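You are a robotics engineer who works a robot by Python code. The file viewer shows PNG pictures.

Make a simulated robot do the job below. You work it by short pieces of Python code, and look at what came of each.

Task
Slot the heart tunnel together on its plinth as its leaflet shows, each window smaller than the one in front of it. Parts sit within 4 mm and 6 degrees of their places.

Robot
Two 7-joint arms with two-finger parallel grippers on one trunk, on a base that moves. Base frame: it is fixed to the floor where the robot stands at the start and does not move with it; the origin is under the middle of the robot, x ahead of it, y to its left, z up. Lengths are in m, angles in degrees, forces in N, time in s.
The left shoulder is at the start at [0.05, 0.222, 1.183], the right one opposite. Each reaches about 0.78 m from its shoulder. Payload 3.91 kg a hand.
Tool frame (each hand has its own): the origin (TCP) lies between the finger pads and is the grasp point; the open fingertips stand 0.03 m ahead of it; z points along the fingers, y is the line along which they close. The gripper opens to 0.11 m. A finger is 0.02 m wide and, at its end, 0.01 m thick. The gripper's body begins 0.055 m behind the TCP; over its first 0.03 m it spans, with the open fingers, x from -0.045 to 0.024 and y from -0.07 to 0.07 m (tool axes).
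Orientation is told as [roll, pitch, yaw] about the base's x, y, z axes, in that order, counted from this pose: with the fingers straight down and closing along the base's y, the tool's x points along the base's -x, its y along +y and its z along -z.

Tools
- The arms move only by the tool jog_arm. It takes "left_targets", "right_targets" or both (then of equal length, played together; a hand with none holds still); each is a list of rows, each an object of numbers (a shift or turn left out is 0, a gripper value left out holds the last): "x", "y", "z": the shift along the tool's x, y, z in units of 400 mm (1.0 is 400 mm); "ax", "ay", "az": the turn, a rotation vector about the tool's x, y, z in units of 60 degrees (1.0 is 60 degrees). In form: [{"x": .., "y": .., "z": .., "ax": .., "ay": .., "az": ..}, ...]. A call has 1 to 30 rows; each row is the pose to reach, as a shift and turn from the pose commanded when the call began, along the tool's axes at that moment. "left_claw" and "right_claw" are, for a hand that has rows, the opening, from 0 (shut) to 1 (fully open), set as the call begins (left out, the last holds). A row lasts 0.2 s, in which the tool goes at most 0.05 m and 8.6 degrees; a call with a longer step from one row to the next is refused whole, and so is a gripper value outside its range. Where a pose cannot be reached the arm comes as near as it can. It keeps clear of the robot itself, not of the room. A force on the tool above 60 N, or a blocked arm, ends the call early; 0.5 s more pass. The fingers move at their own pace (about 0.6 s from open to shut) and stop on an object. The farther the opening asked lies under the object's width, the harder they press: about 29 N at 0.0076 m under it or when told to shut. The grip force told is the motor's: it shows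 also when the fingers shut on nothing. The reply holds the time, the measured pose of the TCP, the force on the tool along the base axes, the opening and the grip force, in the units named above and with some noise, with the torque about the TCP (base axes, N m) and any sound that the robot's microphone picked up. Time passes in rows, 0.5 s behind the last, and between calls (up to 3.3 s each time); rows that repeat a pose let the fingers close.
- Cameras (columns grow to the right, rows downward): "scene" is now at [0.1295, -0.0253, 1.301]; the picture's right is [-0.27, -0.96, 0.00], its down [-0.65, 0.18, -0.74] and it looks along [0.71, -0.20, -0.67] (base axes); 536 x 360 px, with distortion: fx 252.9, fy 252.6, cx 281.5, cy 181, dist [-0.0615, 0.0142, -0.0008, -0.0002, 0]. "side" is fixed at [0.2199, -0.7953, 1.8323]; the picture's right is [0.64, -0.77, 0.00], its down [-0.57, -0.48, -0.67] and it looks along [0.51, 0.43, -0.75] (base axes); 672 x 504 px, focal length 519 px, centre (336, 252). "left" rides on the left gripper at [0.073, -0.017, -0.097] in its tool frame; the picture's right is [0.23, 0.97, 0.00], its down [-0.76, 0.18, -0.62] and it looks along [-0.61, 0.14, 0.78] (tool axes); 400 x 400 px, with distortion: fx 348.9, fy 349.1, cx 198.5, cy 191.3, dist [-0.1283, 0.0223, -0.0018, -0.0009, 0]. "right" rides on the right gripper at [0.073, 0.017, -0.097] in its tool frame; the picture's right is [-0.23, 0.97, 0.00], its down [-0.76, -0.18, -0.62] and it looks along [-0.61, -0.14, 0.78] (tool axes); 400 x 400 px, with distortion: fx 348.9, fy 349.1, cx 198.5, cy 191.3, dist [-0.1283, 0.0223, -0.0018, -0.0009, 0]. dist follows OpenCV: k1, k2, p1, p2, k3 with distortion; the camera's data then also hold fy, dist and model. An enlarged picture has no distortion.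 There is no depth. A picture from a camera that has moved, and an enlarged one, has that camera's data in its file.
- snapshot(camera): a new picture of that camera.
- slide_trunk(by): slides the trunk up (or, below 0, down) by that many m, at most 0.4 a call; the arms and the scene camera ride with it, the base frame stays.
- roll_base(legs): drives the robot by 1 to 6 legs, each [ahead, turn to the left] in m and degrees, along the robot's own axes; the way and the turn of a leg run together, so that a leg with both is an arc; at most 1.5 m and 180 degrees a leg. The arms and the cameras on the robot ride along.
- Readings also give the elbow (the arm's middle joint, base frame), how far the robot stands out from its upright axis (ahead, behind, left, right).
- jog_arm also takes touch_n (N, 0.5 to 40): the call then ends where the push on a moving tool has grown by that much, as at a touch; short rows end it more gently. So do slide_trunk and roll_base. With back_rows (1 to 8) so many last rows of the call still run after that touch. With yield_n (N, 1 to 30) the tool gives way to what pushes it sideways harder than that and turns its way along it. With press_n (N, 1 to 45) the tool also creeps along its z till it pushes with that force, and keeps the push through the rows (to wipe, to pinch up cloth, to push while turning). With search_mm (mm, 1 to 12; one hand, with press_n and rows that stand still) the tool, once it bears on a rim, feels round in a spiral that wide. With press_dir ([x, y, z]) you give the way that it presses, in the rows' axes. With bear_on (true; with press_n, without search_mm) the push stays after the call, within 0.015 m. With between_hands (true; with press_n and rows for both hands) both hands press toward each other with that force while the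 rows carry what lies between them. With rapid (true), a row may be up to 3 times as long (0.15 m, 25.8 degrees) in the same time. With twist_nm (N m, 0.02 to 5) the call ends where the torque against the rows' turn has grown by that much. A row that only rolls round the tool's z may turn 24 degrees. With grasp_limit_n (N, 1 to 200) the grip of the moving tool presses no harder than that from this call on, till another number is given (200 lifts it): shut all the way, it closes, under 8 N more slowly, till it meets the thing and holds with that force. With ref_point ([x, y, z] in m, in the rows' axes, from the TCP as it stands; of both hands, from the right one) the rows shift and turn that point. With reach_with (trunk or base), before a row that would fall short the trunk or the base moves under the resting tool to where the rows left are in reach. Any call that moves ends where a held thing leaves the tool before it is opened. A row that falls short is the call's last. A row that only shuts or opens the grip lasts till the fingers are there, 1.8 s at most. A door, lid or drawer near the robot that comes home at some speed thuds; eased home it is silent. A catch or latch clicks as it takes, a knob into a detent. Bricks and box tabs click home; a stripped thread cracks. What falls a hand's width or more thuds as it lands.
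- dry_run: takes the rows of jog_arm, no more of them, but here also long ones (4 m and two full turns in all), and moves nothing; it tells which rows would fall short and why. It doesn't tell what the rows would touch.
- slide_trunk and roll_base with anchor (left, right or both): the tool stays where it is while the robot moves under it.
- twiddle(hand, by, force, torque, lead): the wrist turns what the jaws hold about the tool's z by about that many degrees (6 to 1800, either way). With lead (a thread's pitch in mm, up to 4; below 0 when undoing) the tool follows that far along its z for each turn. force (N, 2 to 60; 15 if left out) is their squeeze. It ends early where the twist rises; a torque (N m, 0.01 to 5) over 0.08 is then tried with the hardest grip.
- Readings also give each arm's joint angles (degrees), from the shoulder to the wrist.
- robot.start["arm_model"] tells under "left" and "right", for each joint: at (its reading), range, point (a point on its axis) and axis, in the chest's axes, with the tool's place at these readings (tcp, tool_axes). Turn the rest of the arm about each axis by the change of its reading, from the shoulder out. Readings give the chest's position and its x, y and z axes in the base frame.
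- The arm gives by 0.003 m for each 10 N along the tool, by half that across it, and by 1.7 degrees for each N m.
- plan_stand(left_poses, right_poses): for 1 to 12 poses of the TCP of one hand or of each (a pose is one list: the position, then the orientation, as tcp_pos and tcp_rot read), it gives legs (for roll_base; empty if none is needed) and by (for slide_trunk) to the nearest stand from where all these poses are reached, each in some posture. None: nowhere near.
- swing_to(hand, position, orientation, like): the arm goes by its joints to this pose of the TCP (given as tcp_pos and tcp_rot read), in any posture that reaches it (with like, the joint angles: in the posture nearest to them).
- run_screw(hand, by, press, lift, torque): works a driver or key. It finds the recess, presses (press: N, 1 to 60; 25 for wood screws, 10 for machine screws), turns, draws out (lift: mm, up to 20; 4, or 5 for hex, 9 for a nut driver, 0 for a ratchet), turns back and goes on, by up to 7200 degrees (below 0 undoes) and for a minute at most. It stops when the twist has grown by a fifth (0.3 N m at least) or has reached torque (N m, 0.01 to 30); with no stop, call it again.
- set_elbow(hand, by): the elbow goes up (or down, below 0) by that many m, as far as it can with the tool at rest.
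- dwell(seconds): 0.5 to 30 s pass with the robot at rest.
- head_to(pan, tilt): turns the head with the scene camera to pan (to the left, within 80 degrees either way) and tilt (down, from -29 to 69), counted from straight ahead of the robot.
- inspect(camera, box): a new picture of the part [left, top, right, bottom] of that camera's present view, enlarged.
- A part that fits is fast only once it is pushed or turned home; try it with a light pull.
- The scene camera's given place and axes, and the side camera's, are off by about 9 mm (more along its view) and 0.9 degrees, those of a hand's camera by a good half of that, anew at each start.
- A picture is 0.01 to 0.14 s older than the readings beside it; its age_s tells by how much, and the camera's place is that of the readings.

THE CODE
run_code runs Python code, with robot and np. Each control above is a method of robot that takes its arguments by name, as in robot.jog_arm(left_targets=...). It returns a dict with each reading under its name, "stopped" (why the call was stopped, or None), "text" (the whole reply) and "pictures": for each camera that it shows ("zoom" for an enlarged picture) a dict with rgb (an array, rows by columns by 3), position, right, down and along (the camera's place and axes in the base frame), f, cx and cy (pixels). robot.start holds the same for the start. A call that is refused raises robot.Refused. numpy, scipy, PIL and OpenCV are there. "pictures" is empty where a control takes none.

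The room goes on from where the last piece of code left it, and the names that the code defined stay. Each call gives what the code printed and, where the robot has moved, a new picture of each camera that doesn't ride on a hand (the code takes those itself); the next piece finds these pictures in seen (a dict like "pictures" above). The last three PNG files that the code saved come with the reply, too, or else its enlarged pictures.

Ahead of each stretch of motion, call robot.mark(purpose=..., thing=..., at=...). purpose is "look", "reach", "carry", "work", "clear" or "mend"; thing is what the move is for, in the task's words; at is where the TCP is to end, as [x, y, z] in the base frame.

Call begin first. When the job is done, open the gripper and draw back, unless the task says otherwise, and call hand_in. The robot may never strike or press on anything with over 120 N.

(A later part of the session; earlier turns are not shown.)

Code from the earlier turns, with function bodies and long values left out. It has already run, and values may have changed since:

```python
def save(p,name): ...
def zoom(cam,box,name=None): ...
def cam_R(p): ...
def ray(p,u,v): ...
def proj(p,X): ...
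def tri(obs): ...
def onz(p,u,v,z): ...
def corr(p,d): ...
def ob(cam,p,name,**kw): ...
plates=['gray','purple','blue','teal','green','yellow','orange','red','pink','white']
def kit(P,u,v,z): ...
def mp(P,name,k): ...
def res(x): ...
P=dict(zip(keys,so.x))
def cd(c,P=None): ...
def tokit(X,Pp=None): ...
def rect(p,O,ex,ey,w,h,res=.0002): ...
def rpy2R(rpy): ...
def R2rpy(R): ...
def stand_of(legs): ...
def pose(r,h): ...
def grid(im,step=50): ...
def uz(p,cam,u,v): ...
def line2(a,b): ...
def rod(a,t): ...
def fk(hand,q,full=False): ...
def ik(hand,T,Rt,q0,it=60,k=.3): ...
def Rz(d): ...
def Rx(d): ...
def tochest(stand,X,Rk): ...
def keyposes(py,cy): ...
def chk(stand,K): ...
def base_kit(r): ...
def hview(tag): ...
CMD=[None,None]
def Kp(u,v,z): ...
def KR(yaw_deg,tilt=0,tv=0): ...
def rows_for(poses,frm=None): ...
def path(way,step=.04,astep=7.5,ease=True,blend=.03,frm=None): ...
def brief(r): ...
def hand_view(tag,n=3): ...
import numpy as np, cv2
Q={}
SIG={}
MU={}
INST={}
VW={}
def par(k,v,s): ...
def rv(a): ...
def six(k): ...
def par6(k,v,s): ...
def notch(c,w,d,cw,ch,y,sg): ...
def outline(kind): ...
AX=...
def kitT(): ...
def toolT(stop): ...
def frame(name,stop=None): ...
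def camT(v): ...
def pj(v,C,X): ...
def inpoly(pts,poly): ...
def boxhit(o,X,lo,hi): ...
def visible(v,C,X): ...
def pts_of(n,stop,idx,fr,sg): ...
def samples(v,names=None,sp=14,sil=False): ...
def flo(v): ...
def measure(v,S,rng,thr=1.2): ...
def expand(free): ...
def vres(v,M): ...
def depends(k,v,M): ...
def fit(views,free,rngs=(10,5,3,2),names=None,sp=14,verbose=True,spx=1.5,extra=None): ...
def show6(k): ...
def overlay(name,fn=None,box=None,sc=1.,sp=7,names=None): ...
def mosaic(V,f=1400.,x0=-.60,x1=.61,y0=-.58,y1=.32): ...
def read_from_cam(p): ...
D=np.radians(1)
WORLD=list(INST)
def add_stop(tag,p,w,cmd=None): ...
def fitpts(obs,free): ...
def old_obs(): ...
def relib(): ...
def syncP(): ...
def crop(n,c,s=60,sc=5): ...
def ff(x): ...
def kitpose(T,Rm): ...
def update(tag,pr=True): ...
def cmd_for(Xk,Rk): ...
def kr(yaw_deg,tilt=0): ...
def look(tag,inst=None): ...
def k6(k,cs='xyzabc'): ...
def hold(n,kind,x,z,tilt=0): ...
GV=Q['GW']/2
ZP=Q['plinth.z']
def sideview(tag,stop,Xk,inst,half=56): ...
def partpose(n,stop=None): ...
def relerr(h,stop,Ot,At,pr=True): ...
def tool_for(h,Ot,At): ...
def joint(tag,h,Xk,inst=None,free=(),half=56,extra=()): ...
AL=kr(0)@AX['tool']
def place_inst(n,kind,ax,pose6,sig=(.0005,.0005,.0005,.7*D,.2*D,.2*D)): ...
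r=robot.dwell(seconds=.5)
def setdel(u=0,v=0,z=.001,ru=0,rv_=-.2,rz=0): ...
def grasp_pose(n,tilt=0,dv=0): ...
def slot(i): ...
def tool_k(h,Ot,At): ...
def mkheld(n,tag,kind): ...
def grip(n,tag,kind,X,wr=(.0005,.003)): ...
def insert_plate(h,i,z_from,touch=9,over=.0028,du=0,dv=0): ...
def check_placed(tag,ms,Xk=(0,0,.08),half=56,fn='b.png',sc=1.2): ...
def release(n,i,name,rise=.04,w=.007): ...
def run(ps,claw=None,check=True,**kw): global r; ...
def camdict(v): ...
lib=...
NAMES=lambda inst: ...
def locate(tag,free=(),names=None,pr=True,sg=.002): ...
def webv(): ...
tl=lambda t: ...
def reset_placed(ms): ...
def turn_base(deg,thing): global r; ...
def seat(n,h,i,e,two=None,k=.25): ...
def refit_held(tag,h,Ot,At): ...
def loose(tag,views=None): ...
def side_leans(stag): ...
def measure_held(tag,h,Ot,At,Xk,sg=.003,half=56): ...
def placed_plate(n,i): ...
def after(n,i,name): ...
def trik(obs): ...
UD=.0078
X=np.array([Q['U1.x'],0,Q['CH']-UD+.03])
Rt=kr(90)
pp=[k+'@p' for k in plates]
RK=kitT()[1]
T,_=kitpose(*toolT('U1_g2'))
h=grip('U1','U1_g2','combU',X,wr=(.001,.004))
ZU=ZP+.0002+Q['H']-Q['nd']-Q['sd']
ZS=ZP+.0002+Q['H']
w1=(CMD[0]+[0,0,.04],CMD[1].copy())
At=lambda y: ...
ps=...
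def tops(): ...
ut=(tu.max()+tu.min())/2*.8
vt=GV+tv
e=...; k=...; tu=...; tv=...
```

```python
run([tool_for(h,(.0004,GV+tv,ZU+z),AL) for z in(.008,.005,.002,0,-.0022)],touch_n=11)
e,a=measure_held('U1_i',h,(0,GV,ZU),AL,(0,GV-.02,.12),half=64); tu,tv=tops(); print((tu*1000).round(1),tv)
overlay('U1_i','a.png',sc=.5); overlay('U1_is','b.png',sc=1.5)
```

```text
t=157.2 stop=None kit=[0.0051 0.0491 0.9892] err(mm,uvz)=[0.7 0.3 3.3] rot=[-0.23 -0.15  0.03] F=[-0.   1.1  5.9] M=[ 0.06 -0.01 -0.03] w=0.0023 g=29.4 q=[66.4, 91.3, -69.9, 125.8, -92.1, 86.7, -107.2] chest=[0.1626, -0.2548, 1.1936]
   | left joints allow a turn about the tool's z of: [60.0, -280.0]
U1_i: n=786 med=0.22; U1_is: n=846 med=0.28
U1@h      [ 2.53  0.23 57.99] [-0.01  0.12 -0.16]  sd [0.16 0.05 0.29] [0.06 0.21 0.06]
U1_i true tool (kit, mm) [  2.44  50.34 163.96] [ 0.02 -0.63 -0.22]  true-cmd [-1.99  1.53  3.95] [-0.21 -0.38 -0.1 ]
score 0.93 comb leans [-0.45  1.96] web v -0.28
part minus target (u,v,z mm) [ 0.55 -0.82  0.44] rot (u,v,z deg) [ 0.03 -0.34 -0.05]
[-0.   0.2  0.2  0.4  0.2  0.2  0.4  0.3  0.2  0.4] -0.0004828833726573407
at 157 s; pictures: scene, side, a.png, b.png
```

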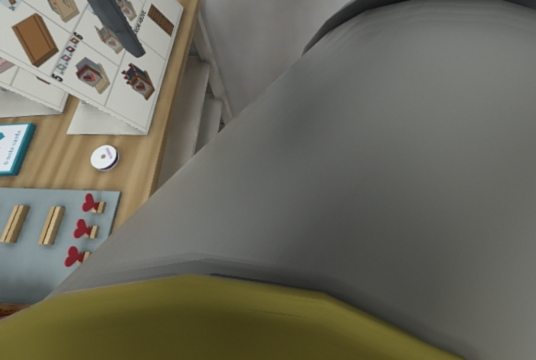

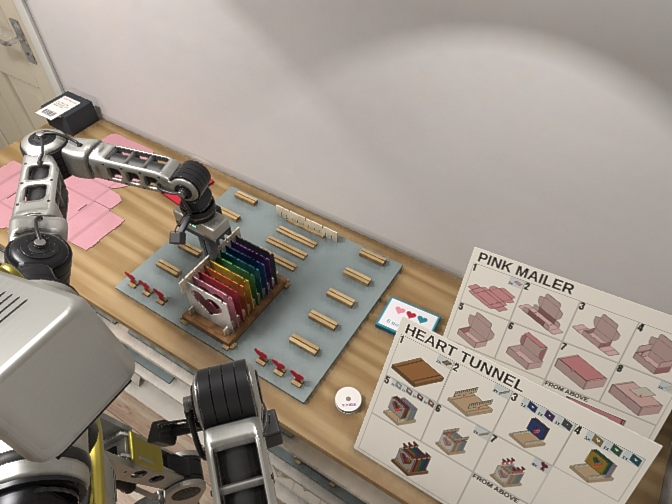

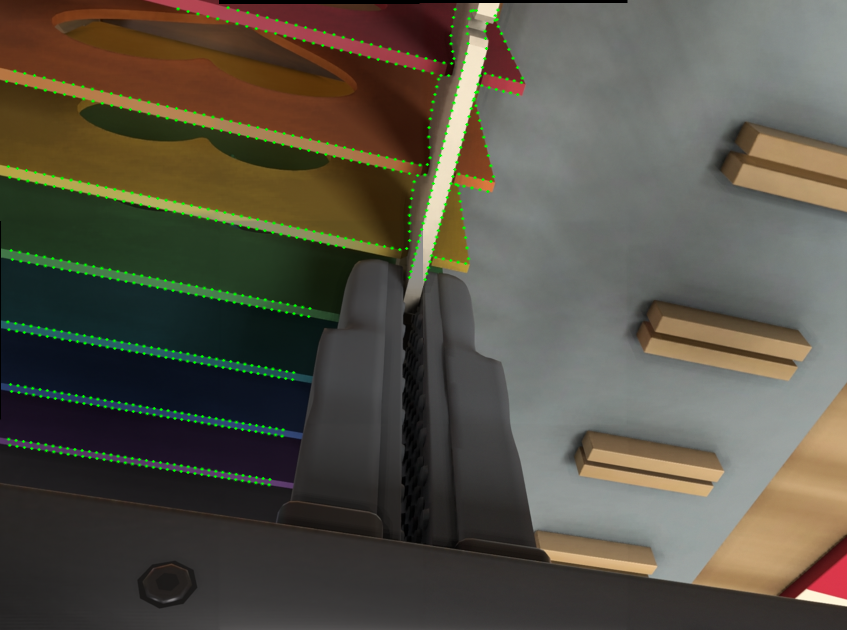

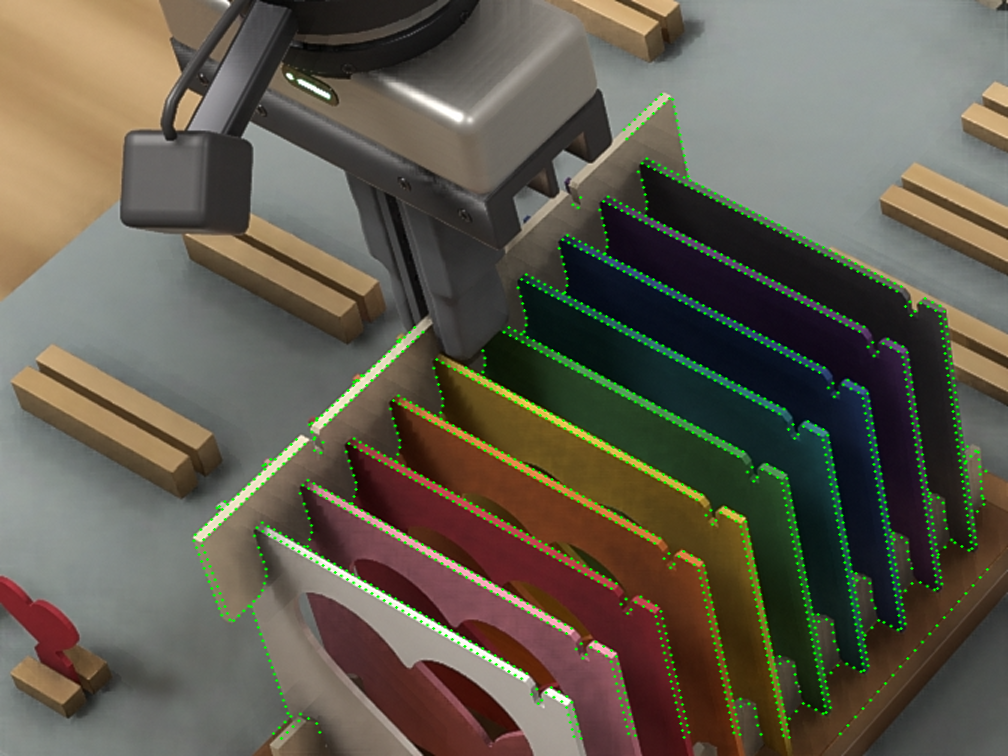

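```python
place_inst('U1','combU','long',[.0003,GV-.0005,ZU,0,0,0],sig=(.003,.0005,.001,1.5*D,.3*D,.2*D))
robot.mark(purpose='clear',thing='top comb',at=list(CMD[0]+[0,0,.045]))
g=(CMD[0]+[0,0,.0035],CMD[1].copy()); run([g,g]+path([(CMD[0]+[0,0,.045],CMD[1].copy())],step=.02,ease=False,frm=g),claw=.022)
turn_base(-17,'second top comb')
X=np.array([Q['U2.x'],0,Q['CH']-UD+.03]); Rt=kr(90); setdel(.002,.0005,.001,0.1,-.1,.0)
robot.mark(purpose='reach',thing='second top comb',at=list(cmd_for(X,Rt)[0]))
ps=path([cmd_for((.16,-.04,.2),kr(45)),cmd_for(X+[-.025,0,.085],Rt),cmd_for(X+[-.003,0,.025],Rt)],step=.035,blend=.03); print(len(ps))
run(ps)
look('U2_h'); locate('U2_h',['U2'],sg=.003); overlay('U2_h','a.png',sc=.5); print(X)
def check_all(stop,half=76,Xk=(0,0,.09),fn='b.png',sc=1.5):
    sideview('st',stop,Xk,WORLD,half); side_leans('st'); ex=[m for m in WORLD if m.endswith('@p') and m[0] in 'Uh']
    for m in ex: coarse(['st'],k6(m,'xy'),[.002,.0005],[m],Rg=30,N=500)
    fit(['st'],[m+'.b' for m in pp]+[m+'.y' for m in pp]+ex,rngs=(3,2),names=pp+ex,sp=8); tu,tv=tops(); print('tops',(tu*1000).round(1),round(tv*1000,2))
    for m in ex: show6(m)
    overlay('st',fn,sc=sc)
check_all('U2_h')
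```

```text
t=158.6 stop=None kit=[0.0039 0.0495 1.0301] err(mm,uvz)=[-0.5  0.7 -0.8] rot=[0.07 0.05 0.33] F=[ 0.5 -0.5 -0.2] M=[-0.01  0.04 -0.02] w=0.0218 g=0.1 q=[70.4, 90.8, -64.6, 125.3, -86.7, 94.8, -106.9] chest=[0.1631, -0.2547, 1.1935]
   | left joints allow a turn about the tool's z of: [60.0, -280.0]
t=160.1 stop=None kit=[ 0.0144 -0.0924  1.0305] err(mm,uvz)=[ 1.5  1.9 -0.4] rot=[ 0.18 -0.    0.25] F=[-0.8 -0.8  0.7] M=[0.02 0.01 0.  ] w=0.0218 g=0.1 q=[70.4, 90.8, -64.5, 125.3, -86.7, 94.9, -106.9] chest=[0.1632, -0.2545, 1.1935]
(np.float64(-0.4717577282747217), np.float64(-0.051133544539200396), np.float64(-54.88440126719068)) [-0.4731 -0.0507  1.1935]
18
t=164.0 stop=None kit=[0.29   0.0009 0.909 ] err(mm,uvz)=[1.6 1.4 0.6] rot=[0.4  0.2  0.42] F=[0.1 0.2 0. ] M=[-0.02 -0.02 -0.03] w=0.0218 g=0.1 q=[61.0, 70.3, -65.0, 42.2, -94.6, 81.7, -64.3] chest=[0.1632, -0.2548, 1.1935]
   | left joints allow a turn about the tool's z of: [100.0, -230.0]
U2_h: n=162 med=0.40
score 0.81
eU2_h     [1.79 0.93 9.57] [ 0.01 -0.03  0.01]  sd [0.44 0.73 1.41] [0.15 0.15 0.09]
U2        [293.43  -0.06   0.  ] [ 0.   -0.11  0.01]  sd [0.3 0.3 0. ] [0.   0.3  0.08]
U2_h true tool (kit, mm) [289.84   1.22  93.28] [ 0.22 -0.37 90.39]  true-cmd [ 1.39  1.72 10.75] [0.47 0.12 0.39]
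[0.2935 0.     0.0585]
st: n=980 med=0.21
tops [-0.   0.1  0.2  0.3  0.1  0.2  0.2  0.2 -0.1 -0. ] -0.6
U1@p      [  0.17  50.81 105.23] [ 0.1   0.01 -0.03]  sd [0.35 0.42 0.65] [0.6  0.18 0.11]
at 164 s; pictures: scene, side, a.png, b.png
```

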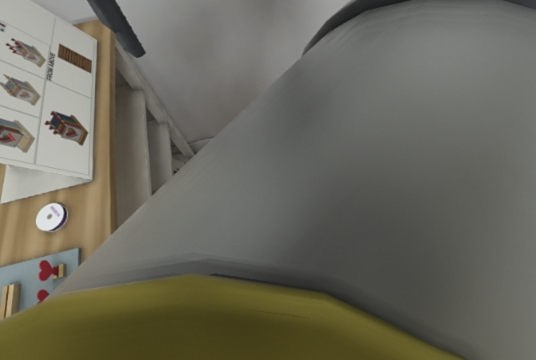

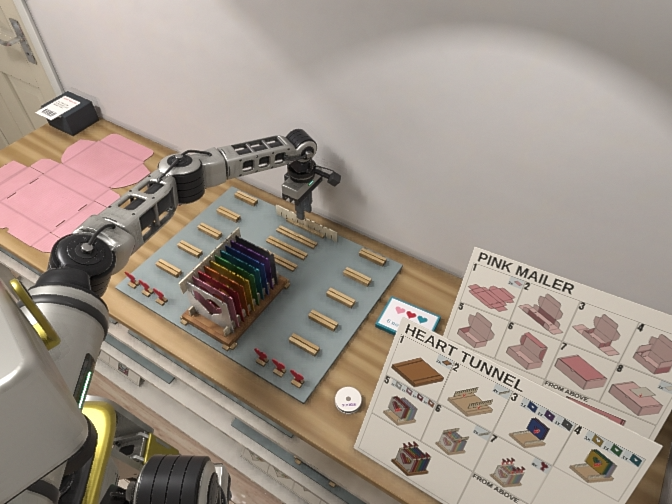

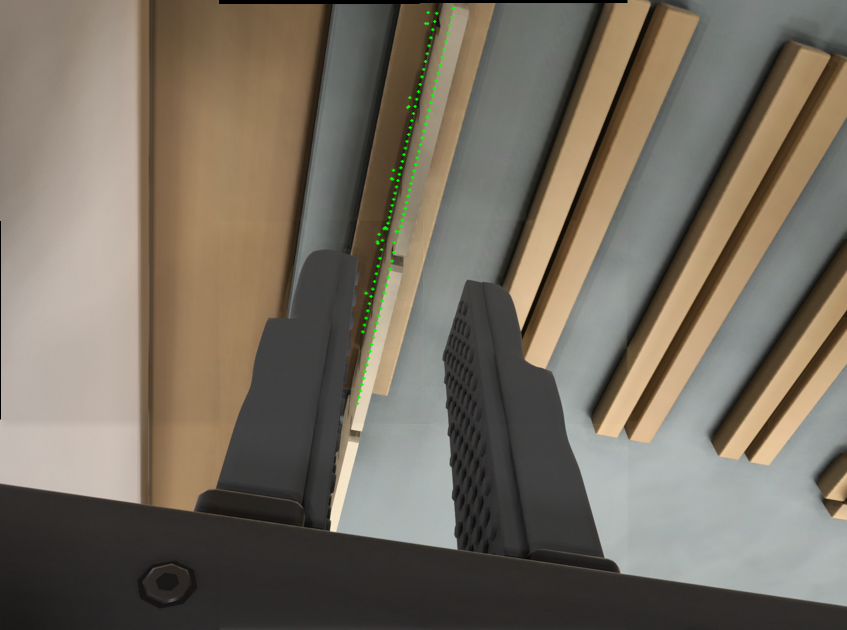

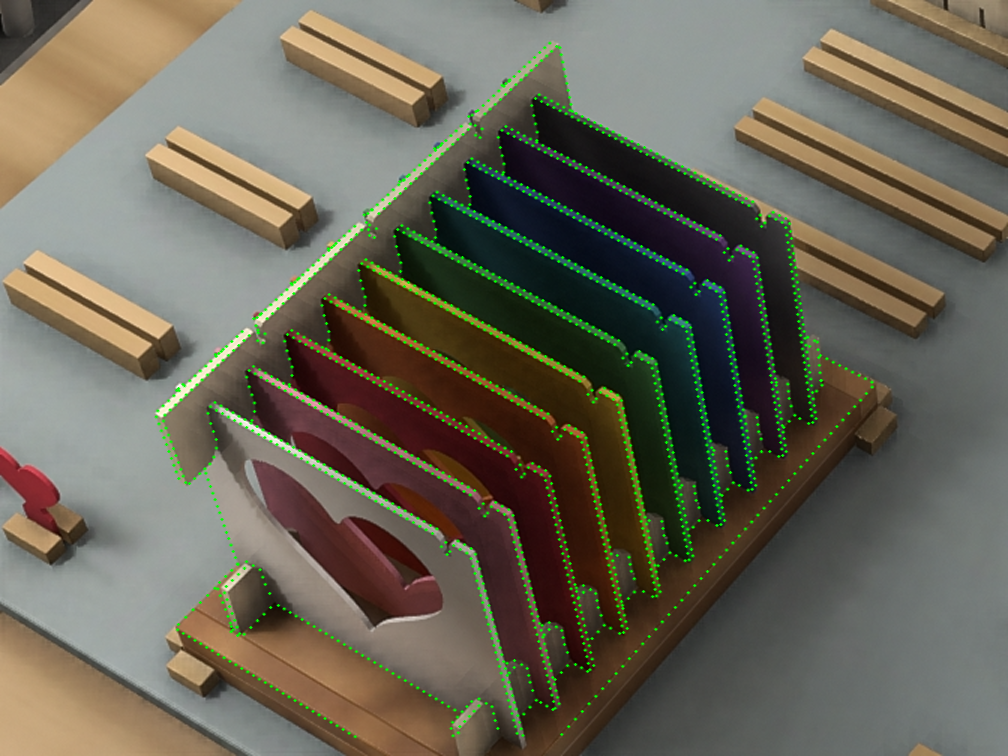

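```python
for c in 'xyzabc': Q['eU2_h.'+c]=0
SIG['eU2_h.z']=.0012; Q['U2.x']=MU['U2.x']; Q['U2.b']=0; Q['U2.y']=MU['U2.y']
CHh=Q['CH']; nn=Q['nw']/2+Q['ncw']
o=[('U2_h','U2',(-nn,CHh,.0015),(786,505)),('U2_h','U2',(-nn,CHh,-.0015),(813,511)),('U2_h','U2',(3*Q['p']-nn,CHh,.0015),(702,861)),('U2_h','U2',(3*Q['p']-nn,CHh,-.0015),(723,866))]
print(fitpts(o,['eU2_h']))
fit(['U2_h'],['eU2_h'],rngs=(4,3,2),names=['U2'],sp=8); show6('eU2_h'); update('U2_h'); overlay('U2_h','a.png',box=(500,0,1100,1100),sc=.9)
```

```text
[ 1.   0.9 -0.3  0.4 -0.8 -0.2 -0.2 -1.5]
U2_h: n=265 med=0.10
eU2_h     [3.96 1.72 0.1 ] [-0.02 -0.   -0.01]  sd [0.15 0.32 0.65] [0.15 0.11 0.03]
U2_h true tool (kit, mm) [292.1    1.7   83.81] [ 0.25 -0.35 90.36]  true-cmd [3.65 2.2  1.28] [0.45 0.15 0.36]
at 164 s; pictures: a.png
```

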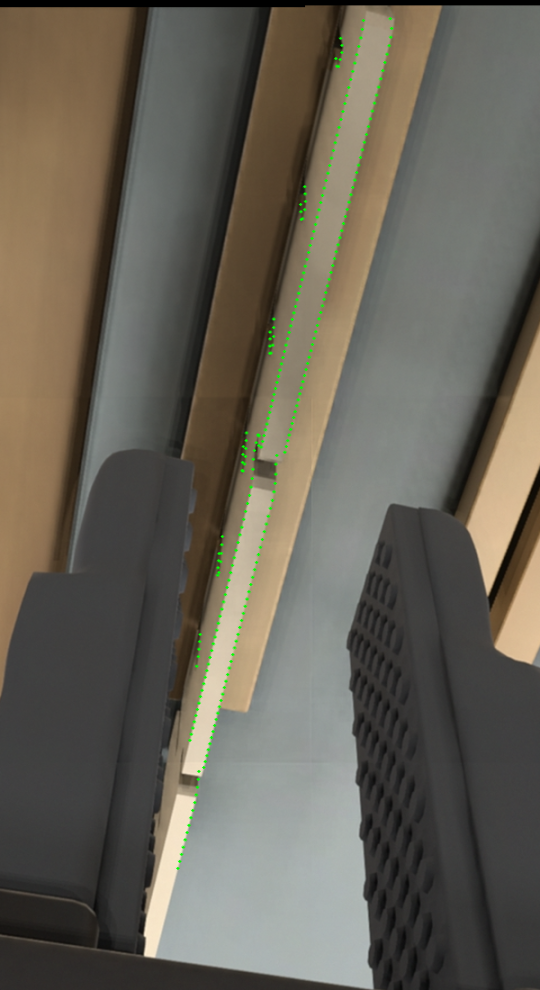

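```python
X=np.array([Q['U2.x'],0,Q['CH']-UD+.03])
run(path([cmd_for(X+[-.0003,0,.012],Rt),cmd_for(X+[-.0003,0,0],Rt)],step=.013,blend=.004))
look('U2_g'); SIG['eU2_g.z']=.0012
print(coarse(['U2_g'],k6('eU2_g'),[.002,.002,.001]+[.05*D]*3,['U2'])); fit(['U2_g'],['eU2_g'],rngs=(4,3,2),names=['U2'],sp=8); show6('eU2_g'); update('U2_g'); overlay('U2_g','a.png',box=(500,0,1100,1100),sc=.9)
sideview('U2_gs','U2_g',(.293,0,.04),WORLD,56); overlay('U2_gs','b.png',sc=1.3)
T,_=kitpose(*toolT('U2_g')); print('depth',(Q['CH']-(T[2]-.03))*1000)
```

```text
t=164.7 stop=None kit=[0.2912 0.0005 0.8836] err(mm,uvz)=[1.7 2.7 0.5] rot=[0.15 0.05 0.28] F=[-0.1  0.8 -0.1] M=[-0.03  0.03 -0.02] w=0.0218 g=0.0 q=[58.6, 67.8, -65.0, 38.1, -93.3, 78.2, -66.9] chest=[0.1631, -0.2547, 1.1935]
   | left joints allow a turn about the tool's z of: [100.0, -230.0]
0.8287359572111104
U2_g: n=323 med=0.12
eU2_g     [ 3.46 -0.08 -0.24] [-0.02 -0.04 -0.04]  sd [0.09 0.18 0.42] [0.14 0.1  0.03]
U2_g true tool (kit, mm) [294.29   0.95  58.71] [-0.01  0.28 89.81]  true-cmd [4.79 3.15 1.46] [0.17 0.15 0.18]
depth 7.619475806574662
at 165 s; pictures: scene, side, a.png, b.png
```

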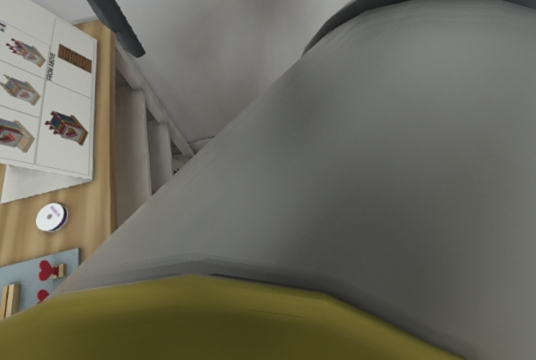

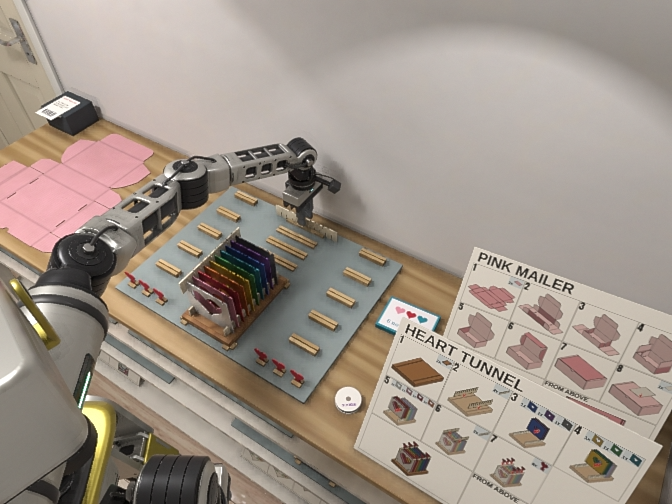

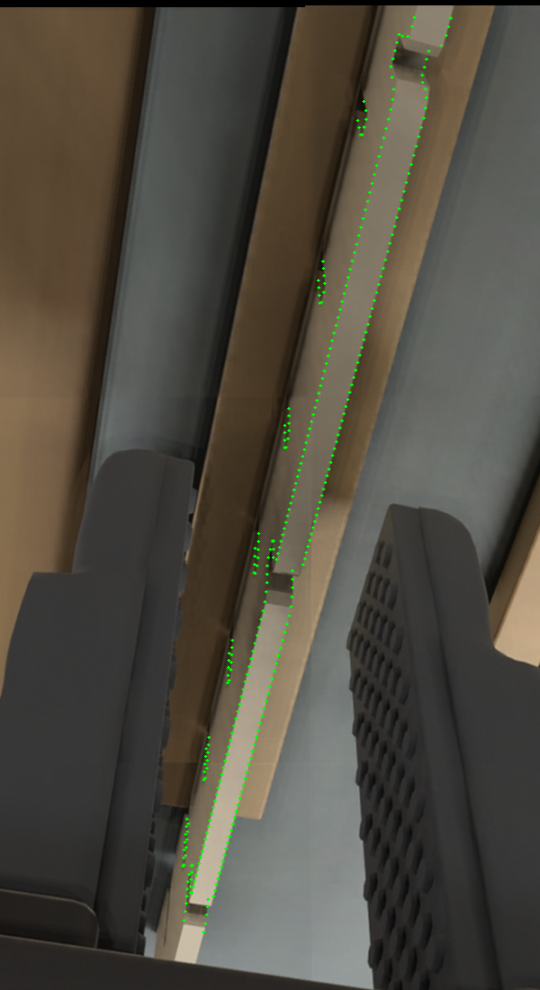

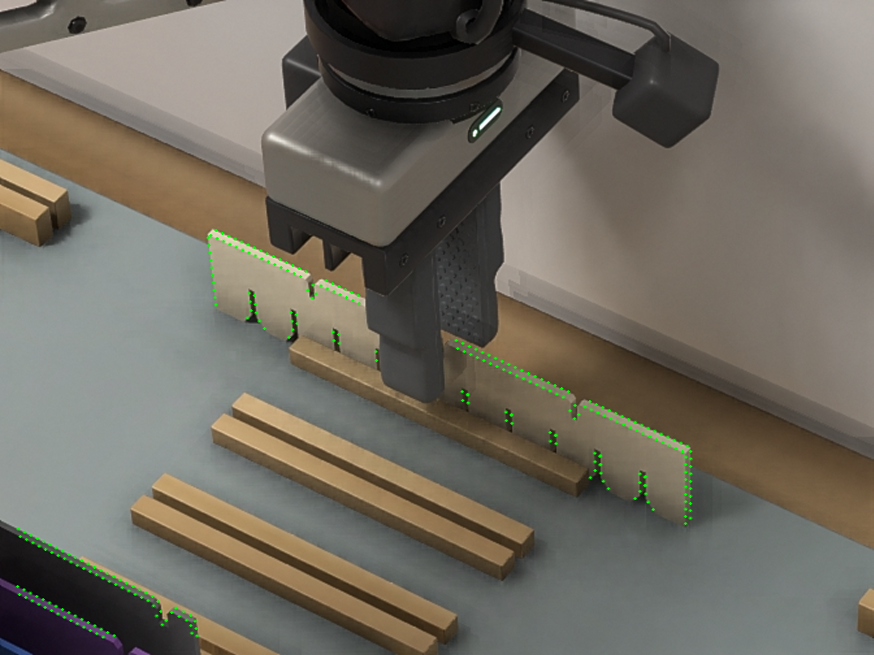

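```python
h=grip('U2','U2_g','combU',X,wr=(.001,.004))
robot.mark(purpose='carry',thing='second top comb',at=list(tool_for(h,(0,-GV,ZU),AL)[0]))
w1=(CMD[0]+[0,0,.04],CMD[1].copy()); setdel(.0005,.0015,.0015,0,0,.15)
ps=path([w1,tool_for(h,(.225,-.012,.155),At(75)),tool_for(h,(.05,-.048,.163),At(5)),tool_for(h,(0,-GV,.16),AL),tool_for(h,(0,-GV,ZS+.005),AL)],step=.028,blend=.02)
print(len(ps)); run(ps)
e,a=measure_held('U2_p',h,(0,-GV,ZS),AL,(0,-GV+.02,.12),half=64); overlay('U2_p','a.png',sc=.6); overlay('U2_ps','b.png',sc=1.5)
tu,tv=tops(); print((tu*1000).round(1),tv)
```

```text
t=165.7 stop=None kit=[0.2907 0.0008 0.8845] err(mm,uvz)=[2.  3.  1.4] rot=[ 0.05 -0.05  0.38] F=[0.5 0.3 0. ] M=[-0.03 -0.01  0.  ] w=0.0027 g=29.1 q=[58.3, 68.2, -64.9, 38.9, -93.2, 78.1, -66.5] chest=[0.1631, -0.2548, 1.1935]
   | left joints allow a turn about the tool's z of: [100.0, -230.0]
held at [ 0.7  0.  58.7] -0.28
20
t=170.1 stop=None kit=[ 0.0011 -0.0524  1.0177] err(mm,uvz)=[ 0.6  0.7 -2. ] rot=[ 0.2  -0.18  0.46] F=[ 0.2 -0.   0.1] M=[-0.02 -0.01  0.03] w=0.0027 g=29.1 q=[65.4, 101.5, -63.4, 131.1, -84.7, 88.9, -94.2] chest=[0.1644, -0.2553, 1.1887]
   | left joints allow a turn about the tool's z of: [70.0, -260.0]
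U2_p: n=1544 med=0.24; U2_ps: n=758 med=0.28
U2@h      [ 0.85  0.25 58.33] [ 0.02 -0.04 -0.21]  sd [0.12 0.04 0.25] [0.05 0.17 0.05]
U2_p true tool (kit, mm) [  0.16 -52.97 194.57] [ 0.24  0.1  -0.02]  true-cmd [-0.35  0.18  0.71] [ 0.24 -0.18  0.33]
score 0.96 comb leans [2.54 1.96] web v -0.75
part minus target (u,v,z mm) [-0.79 -1.04  4.59] rot (u,v,z deg) [ 0.23 -0.23  0.19]
[-0.   0.   0.1  0.3  0.1  0.2  0.2  0.1 -0.  -0.1] -0.0006961992954272418
at 170 s; pictures: scene, side, a.png, b.png
```

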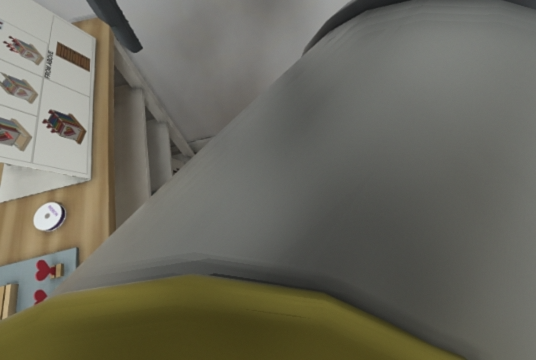

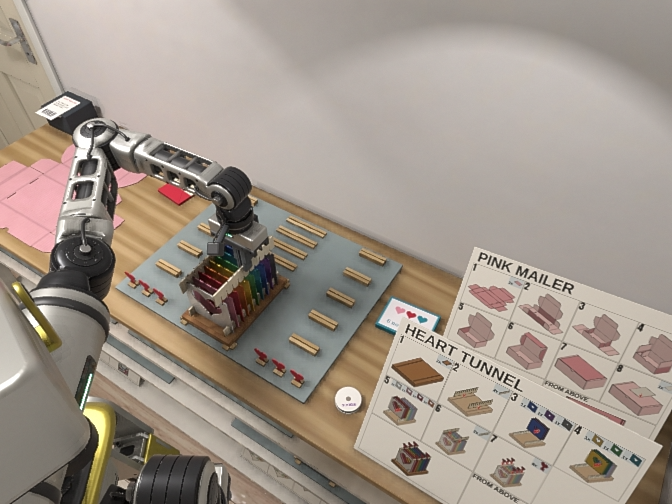

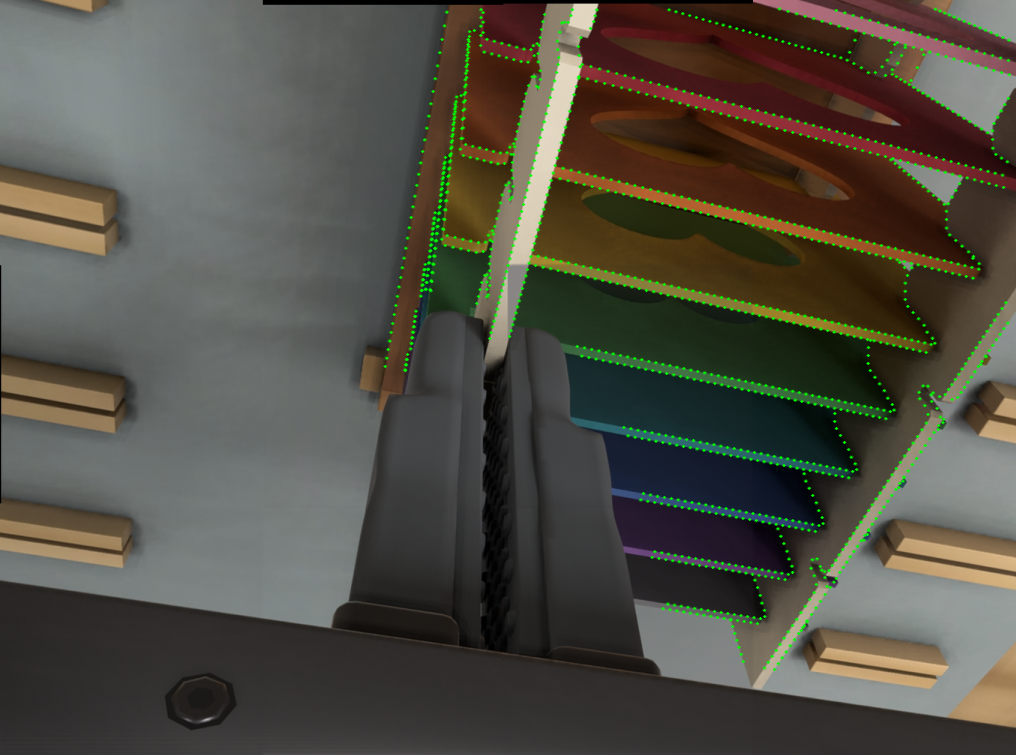

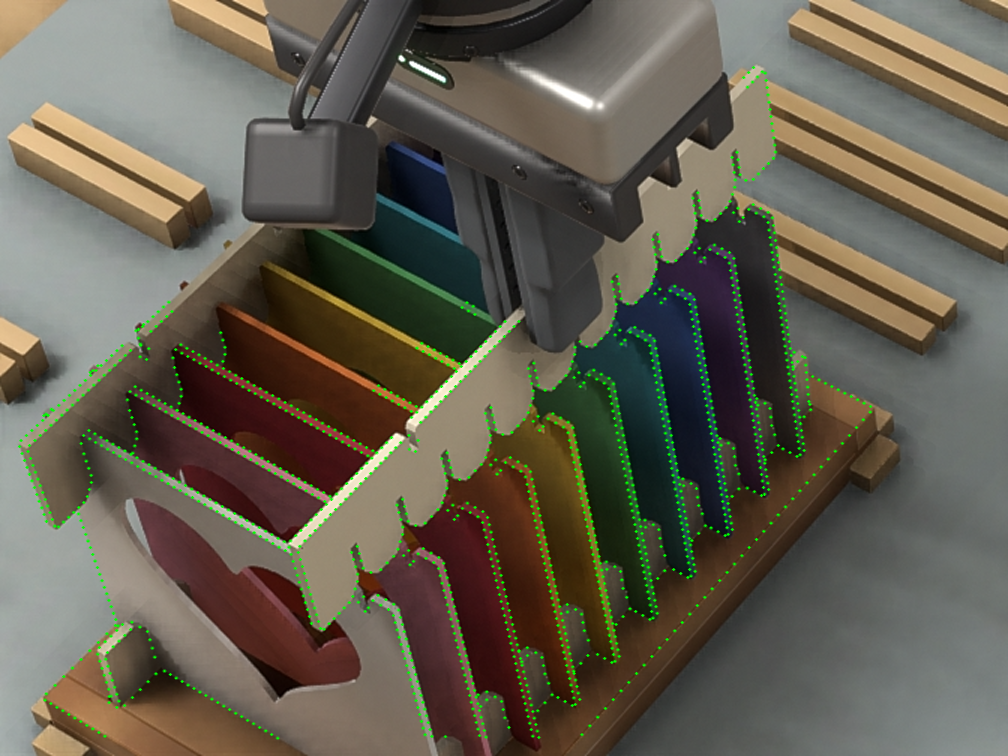

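```python
vt=-GV+tv; k=.3
run([tool_for(h,(.0001+k*e[0],vt+k*(e[1]-tv),ZS+z),AL) for z in(.002,-.002,-.006,-.009,-.012,-.015)],touch_n=5); stp=r['stopped']
e,a=measure_held('U2_m',h,(0,-GV,ZU),AL,(0,-GV+.02,.12),half=64); tu,tv=tops(); print((tu*1000).round(1),tv)
if not stp and abs(e[1]-tv)<.002:
    run([tool_for(h,(.0001+.3*e[0],-GV+tv+.3*(e[1]-tv),ZU+z),AL) for z in(e[2]-.002,.005,.002,0,-.0022)],touch_n=11)
    e,a=measure_held('U2_i',h,(0,-GV,ZU),AL,(0,-GV+.02,.12),half=64); tu,tv=tops(); print((tu*1000).round(1),tv)
    overlay('U2_i','a.png',sc=.5); overlay('U2_is','b.png',sc=1.5)
```

```text
t=171.8 stop=None kit=[ 0.0026 -0.0514  0.9999] err(mm,uvz)=[ 1.2  1.2 -0.2] rot=[ 0.23 -0.01  0.35] F=[ 0.6 -0.3  0.1] M=[0.01 0.01 0.02] w=0.0027 g=28.5 q=[63.4, 101.8, -66.0, 131.0, -86.9, 84.9, -94.9] chest=[0.1644, -0.2553, 1.1887]
   | left joints allow a turn about the tool's z of: [70.0, -260.0]
U2_m: n=1415 med=0.25; U2_ms: n=682 med=0.35
U2@h      [ 0.92  0.22 58.05] [ 0.   -0.03 -0.21]  sd [0.13 0.05 0.3 ] [0.05 0.21 0.05]
U2_m true tool (kit, mm) [  0.61 -52.27 175.79] [-0.01  0.51 -0.29]  true-cmd [-0.77  0.41  1.54] [0.22 0.   0.25]
score 0.95 comb leans [1.74 1.96] web v -0.67
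part minus target (u,v,z mm) [-0.82 -0.63 12.24] rot (u,v,z deg) [-0.01  0.2  -0.08]
[-1.  -0.8 -0.7 -0.4 -0.7 -0.6 -0.5 -0.6 -0.6 -0.9] -0.000600093932764973
t=173.2 stop=None kit=[ 0.0038 -0.0523  0.9892] err(mm,uvz)=[1.9 0.4 3.5] rot=[ 0.12 -0.1   0.17] F=[-0.3  0.9  7.4] M=[ 0.06 -0.03  0.04] w=0.0027 g=29.0 q=[62.0, 101.6, -67.5, 130.8, -88.8, 82.6, -94.8] chest=[0.1638, -0.2543, 1.1884]
   | left joints allow a turn about the tool's z of: [70.0, -260.0]
U2_i: n=1307 med=0.23; U2_is: n=666 med=0.35
U2@h      [ 0.87  0.21 58.14] [ 0.02 -0.06 -0.19]  sd [0.15 0.05 0.31] [0.06 0.23 0.06]
U2_i true tool (kit, mm) [  1.65 -52.35 164.04] [-0.11  0.26 -0.24]  true-cmd [-0.2   0.31  4.22] [ 0.11 -0.04  0.22]
score 0.95 comb leans [1.79 1.96] web v -0.68
part minus target (u,v,z mm) [ 0.51 -0.82  0.4 ] rot (u,v,z deg) [-0.13 -0.07 -0.05]
[0.  0.2 0.2 0.4 0.2 0.3 0.3 0.4 0.3 0.3] -0.0006453562704180847
at 173 s; pictures: scene, side, a.png, b.png
```

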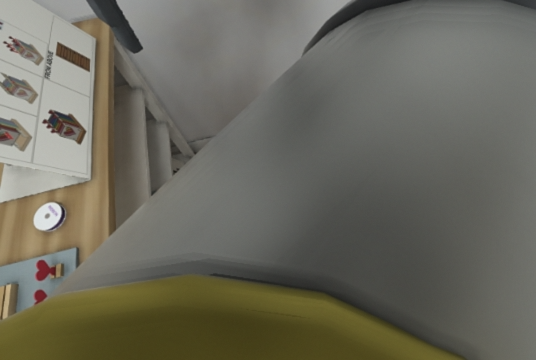

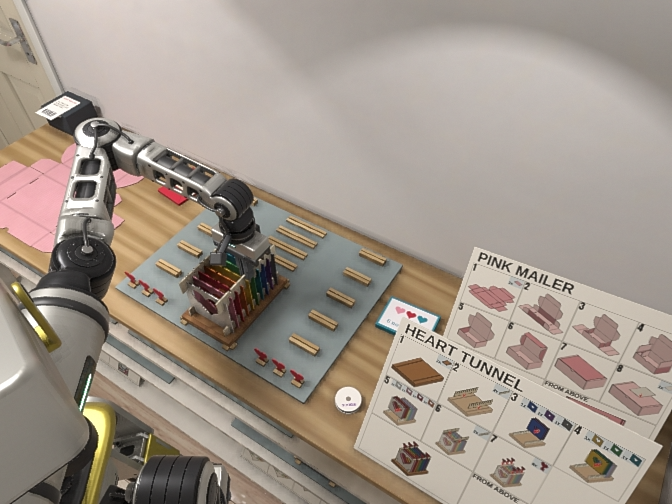

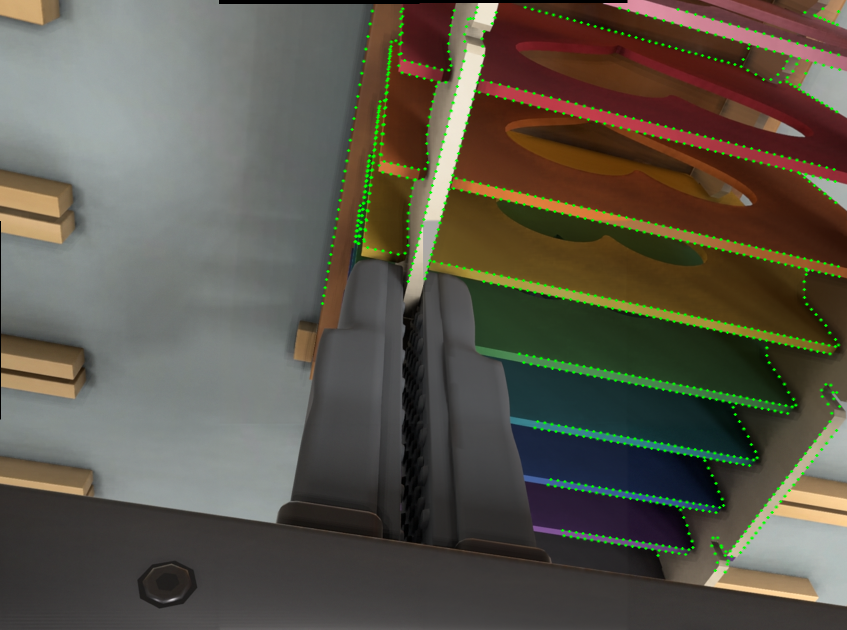

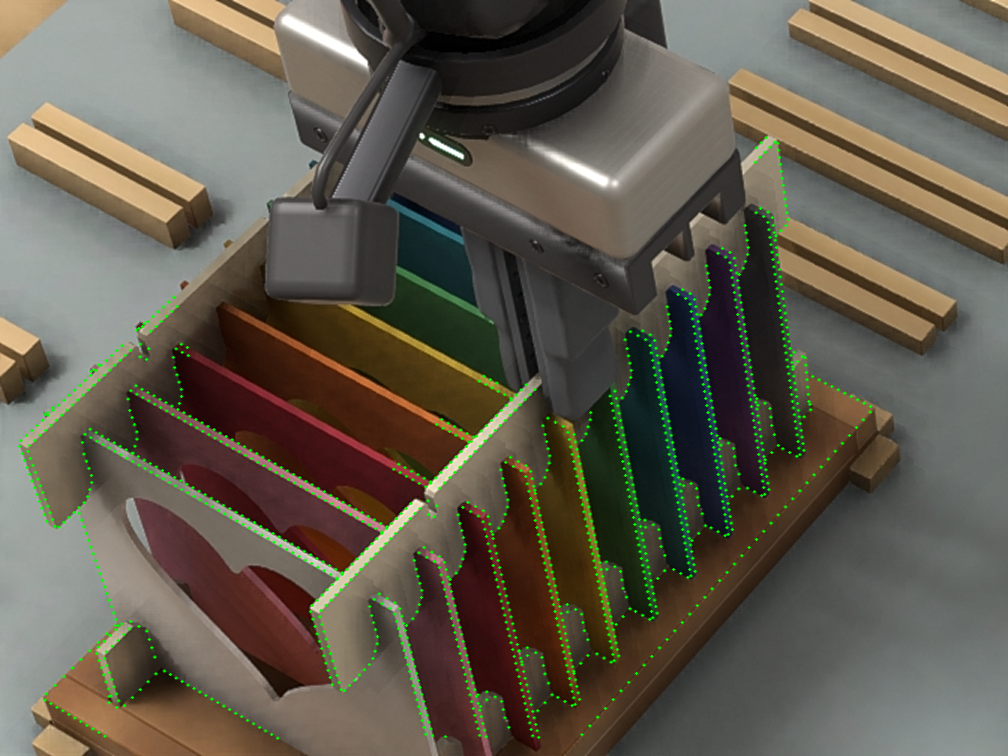

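```python
place_inst('U2','combU','long',[.0003,-GV-.0007,ZU,0,0,0],sig=(.003,.0005,.001,1.5*D,.3*D,.2*D))
robot.mark(purpose='clear',thing='second top comb',at=list(CMD[0]+[0,0,.045]))
g=(CMD[0]+[0,0,.0035],CMD[1].copy()); run([g,g]+path([(CMD[0]+[0,0,.045],CMD[1].copy())],step=.02,ease=False,frm=g),claw=.022)
look('U2_r'); locate('U2_r'); check_all('U2_r',fn='c.png',sc=1.2)
def HEART():
    q=Q; t=np.radians(np.array([138,128,118,108,99,90,81,72,63,54,45,36,26,0])); x=q['hs']*16*np.sin(t)**3/32; y=q['hH']+q['hy']*(13*np.cos(t)-5*np.cos(2*t)-2*np.cos(3*t)-np.cos(4*t)-11.92)/32
    w=q['hw']/2; right=[(w,0),(w,q['hsh']),(q['hnw']/2,q['hn'])]+list(zip(x,y))[1:]
    left=[(-a,b) for a,b in right[:-1]][::-1]
    return np.array(notch(0,q['nw'],q['hnd'],q['ncw'],q['nch'],0,1)+right+left)
for k,v,s_ in[('hs',.0342,.001),('hy',.0342,.001),('hH',.0455,.002),('hw',.0138,.001),('hsh',.017,.002),('hn',.021,.002),('hnw',.009,.001),('hnd',.008,.001)]: par(k,v,s_)
Q['th']=.003; hearts=['hL1','hL2','hL3','hR1','hR2','hR3']
for n,v in zip(hearts,(.151,.1987,.2464,-.151,-.1987,-.2464)):
    INST[n]=dict(kind='heart',ax='cross',nobottom=True); par6(n,[-.0963,v,0,0,0,0],[.002,.002,0,0,1.5*D,.7*D])
    INST['r'+n]=dict(kind='rackH',ax='cross'); par6('r'+n,[-.0963,v,0,0,0,0],[0]*6); WORLD+=[n,'r'+n]
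lib=lib.replace("[(-.013,0),(.013,0),(.013,.008),(-.013,.008)]),.024","[(-.011,0),(.011,0),(.011,.008),(-.011,.008)]),.019"); relib()
HV=['s6','c1','green_g','yellow_g','green_h','start','blue_p']
for n in HV: VW[n]['inst']=[k for k in VW[n]['inst'] if k not in hearts and k[1:] not in hearts]+[k for x in hearts for k in(x,'r'+x)]
for n in hearts: print(n,round(coarse(HV,k6(n,'xyb')+['hH'],[.001,.001,1*D,.0007],[n],Rg=40,N=2000),2),Q['hH'])
HS=['hs','hy','hH','hw','hsh','hn','hnw','th']
fit(HV,hearts+HS,rngs=(5,4,3,2,2),names=hearts,sp=6)
for n in hearts: show6(n)
print({k:round(Q[k]*1000,2) for k in HS})
overlay('yellow_g','a.png',box=(1050,50,1694,1000),sc=1.); overlay('s6','b.png',box=(120,150,480,420),sc=2.5)
yaw=np.degrees(P['yaw'])
q=robot.plan_stand(left_poses=[list(Kp(-.096,v,P['z0']+z))+[0,0,yaw+90] for v,z in((.151,.054),(.151,.11),(.151,.17),(.246,.054),(-.246,.054))]+[list(Kp(-.055,.051,P['z0']+.2))+[0,0,yaw+90]]); print(q['text'])
```

```text
t=174.7 stop=None kit=[ 0.0026 -0.0516  1.033 ] err(mm,uvz)=[0.7 1.  2.3] rot=[ 0.02 -0.1   0.17] F=[0.7 1.3 1.4] M=[ 0.    0.01 -0.01] w=0.0216 g=0.1 q=[65.5, 102.3, -60.7, 130.9, -82.6, 90.5, -95.0] chest=[0.1637, -0.2545, 1.1886]
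   | left joints allow a turn about the tool's z of: [70.0, -260.0]
U2_r: n=1630 med=0.25
score 0.94
eU2_r     [0.05 0.36 1.59] [-0.07 -0.    0.01]  sd [0.1  0.11 0.12] [0.03 0.03 0.01]
U2_r true tool (kit, mm) [  0.52 -51.11 207.59] [-0.17  0.2  -0.24]  true-cmd [-1.33  1.56  2.77] [ 0.05 -0.11  0.21]
st: n=814 med=0.18
tops [ 0.   0.2  0.3  0.4  0.3  0.2  0.1  0.2 -0.1 -0.1] -0.32
U1@p      [ -0.11  50.98 105.65] [-0.04  0.02 -0.01]  sd [0.38 0.43 0.71] [0.63 0.26 0.18]
U2@p      [ -0.1  -52.03 105.73] [-0.3  -0.01  0.01]  sd [0.38 0.39 0.67] [0.45 0.19 0.1 ]
hL1 0.67 0.04550470965751291
hL2 0.69 0.045763734813201576
hL3 0.71 0.04510027842993279
hR1 0.75 0.0451421154483714
hR2 0.73 0.04518039457031828
hR3 0.7 0.04539830596543456
s6: n=102 med=0.40; c1: n=41 med=0.86; green_g: n=387 med=0.22; yellow_g: n=336 med=0.19; green_h: n=59 med=2.19; start: n=14 med=1.87; blue_p: n=151 med=1.29
hL1       [-96.34 151.05   0.  ] [ 0.   -0.69  0.01]  sd [0.11 0.04 0.  ] [0.   0.18 0.13]
hL2       [-96.4  198.88   0.  ] [ 0.   -0.6   0.02]  sd [0.12 0.06 0.  ] [0.   0.19 0.15]
hL3       [-96.47 246.77   0.  ] [ 0.   -0.52  0.13]  sd [0.14 0.09 0.  ] [0.   0.2  0.18]
hR1       [ -95.86 -151.51    0.  ] [ 0.   -0.2   0.21]  sd [0.14 0.11 0.  ] [0.   0.22 0.36]
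hR2       [ -95.94 -199.02    0.  ] [ 0.   -0.08  0.11]  sd [0.12 0.06 0.  ] [0.   0.18 0.16]
hR3       [ -95.94 -246.56    0.  ] [ 0.   -0.11  0.04]  sd [0.11 0.04 0.  ] [0.   0.17 0.13]
{'hs': 34.55, 'hy': 33.93, 'hH': 45.07, 'hw': 14.1, 'hsh': 14.4, 'hn': 19.68, 'hnw': 6.81, 'th': 2.01}
legs: [[0.0, -90.0], [0.075, 0.0], [0.0, 90.0]]
by: 0.0
at 175 s; pictures: scene, side, c.png, a.png, b.png
```

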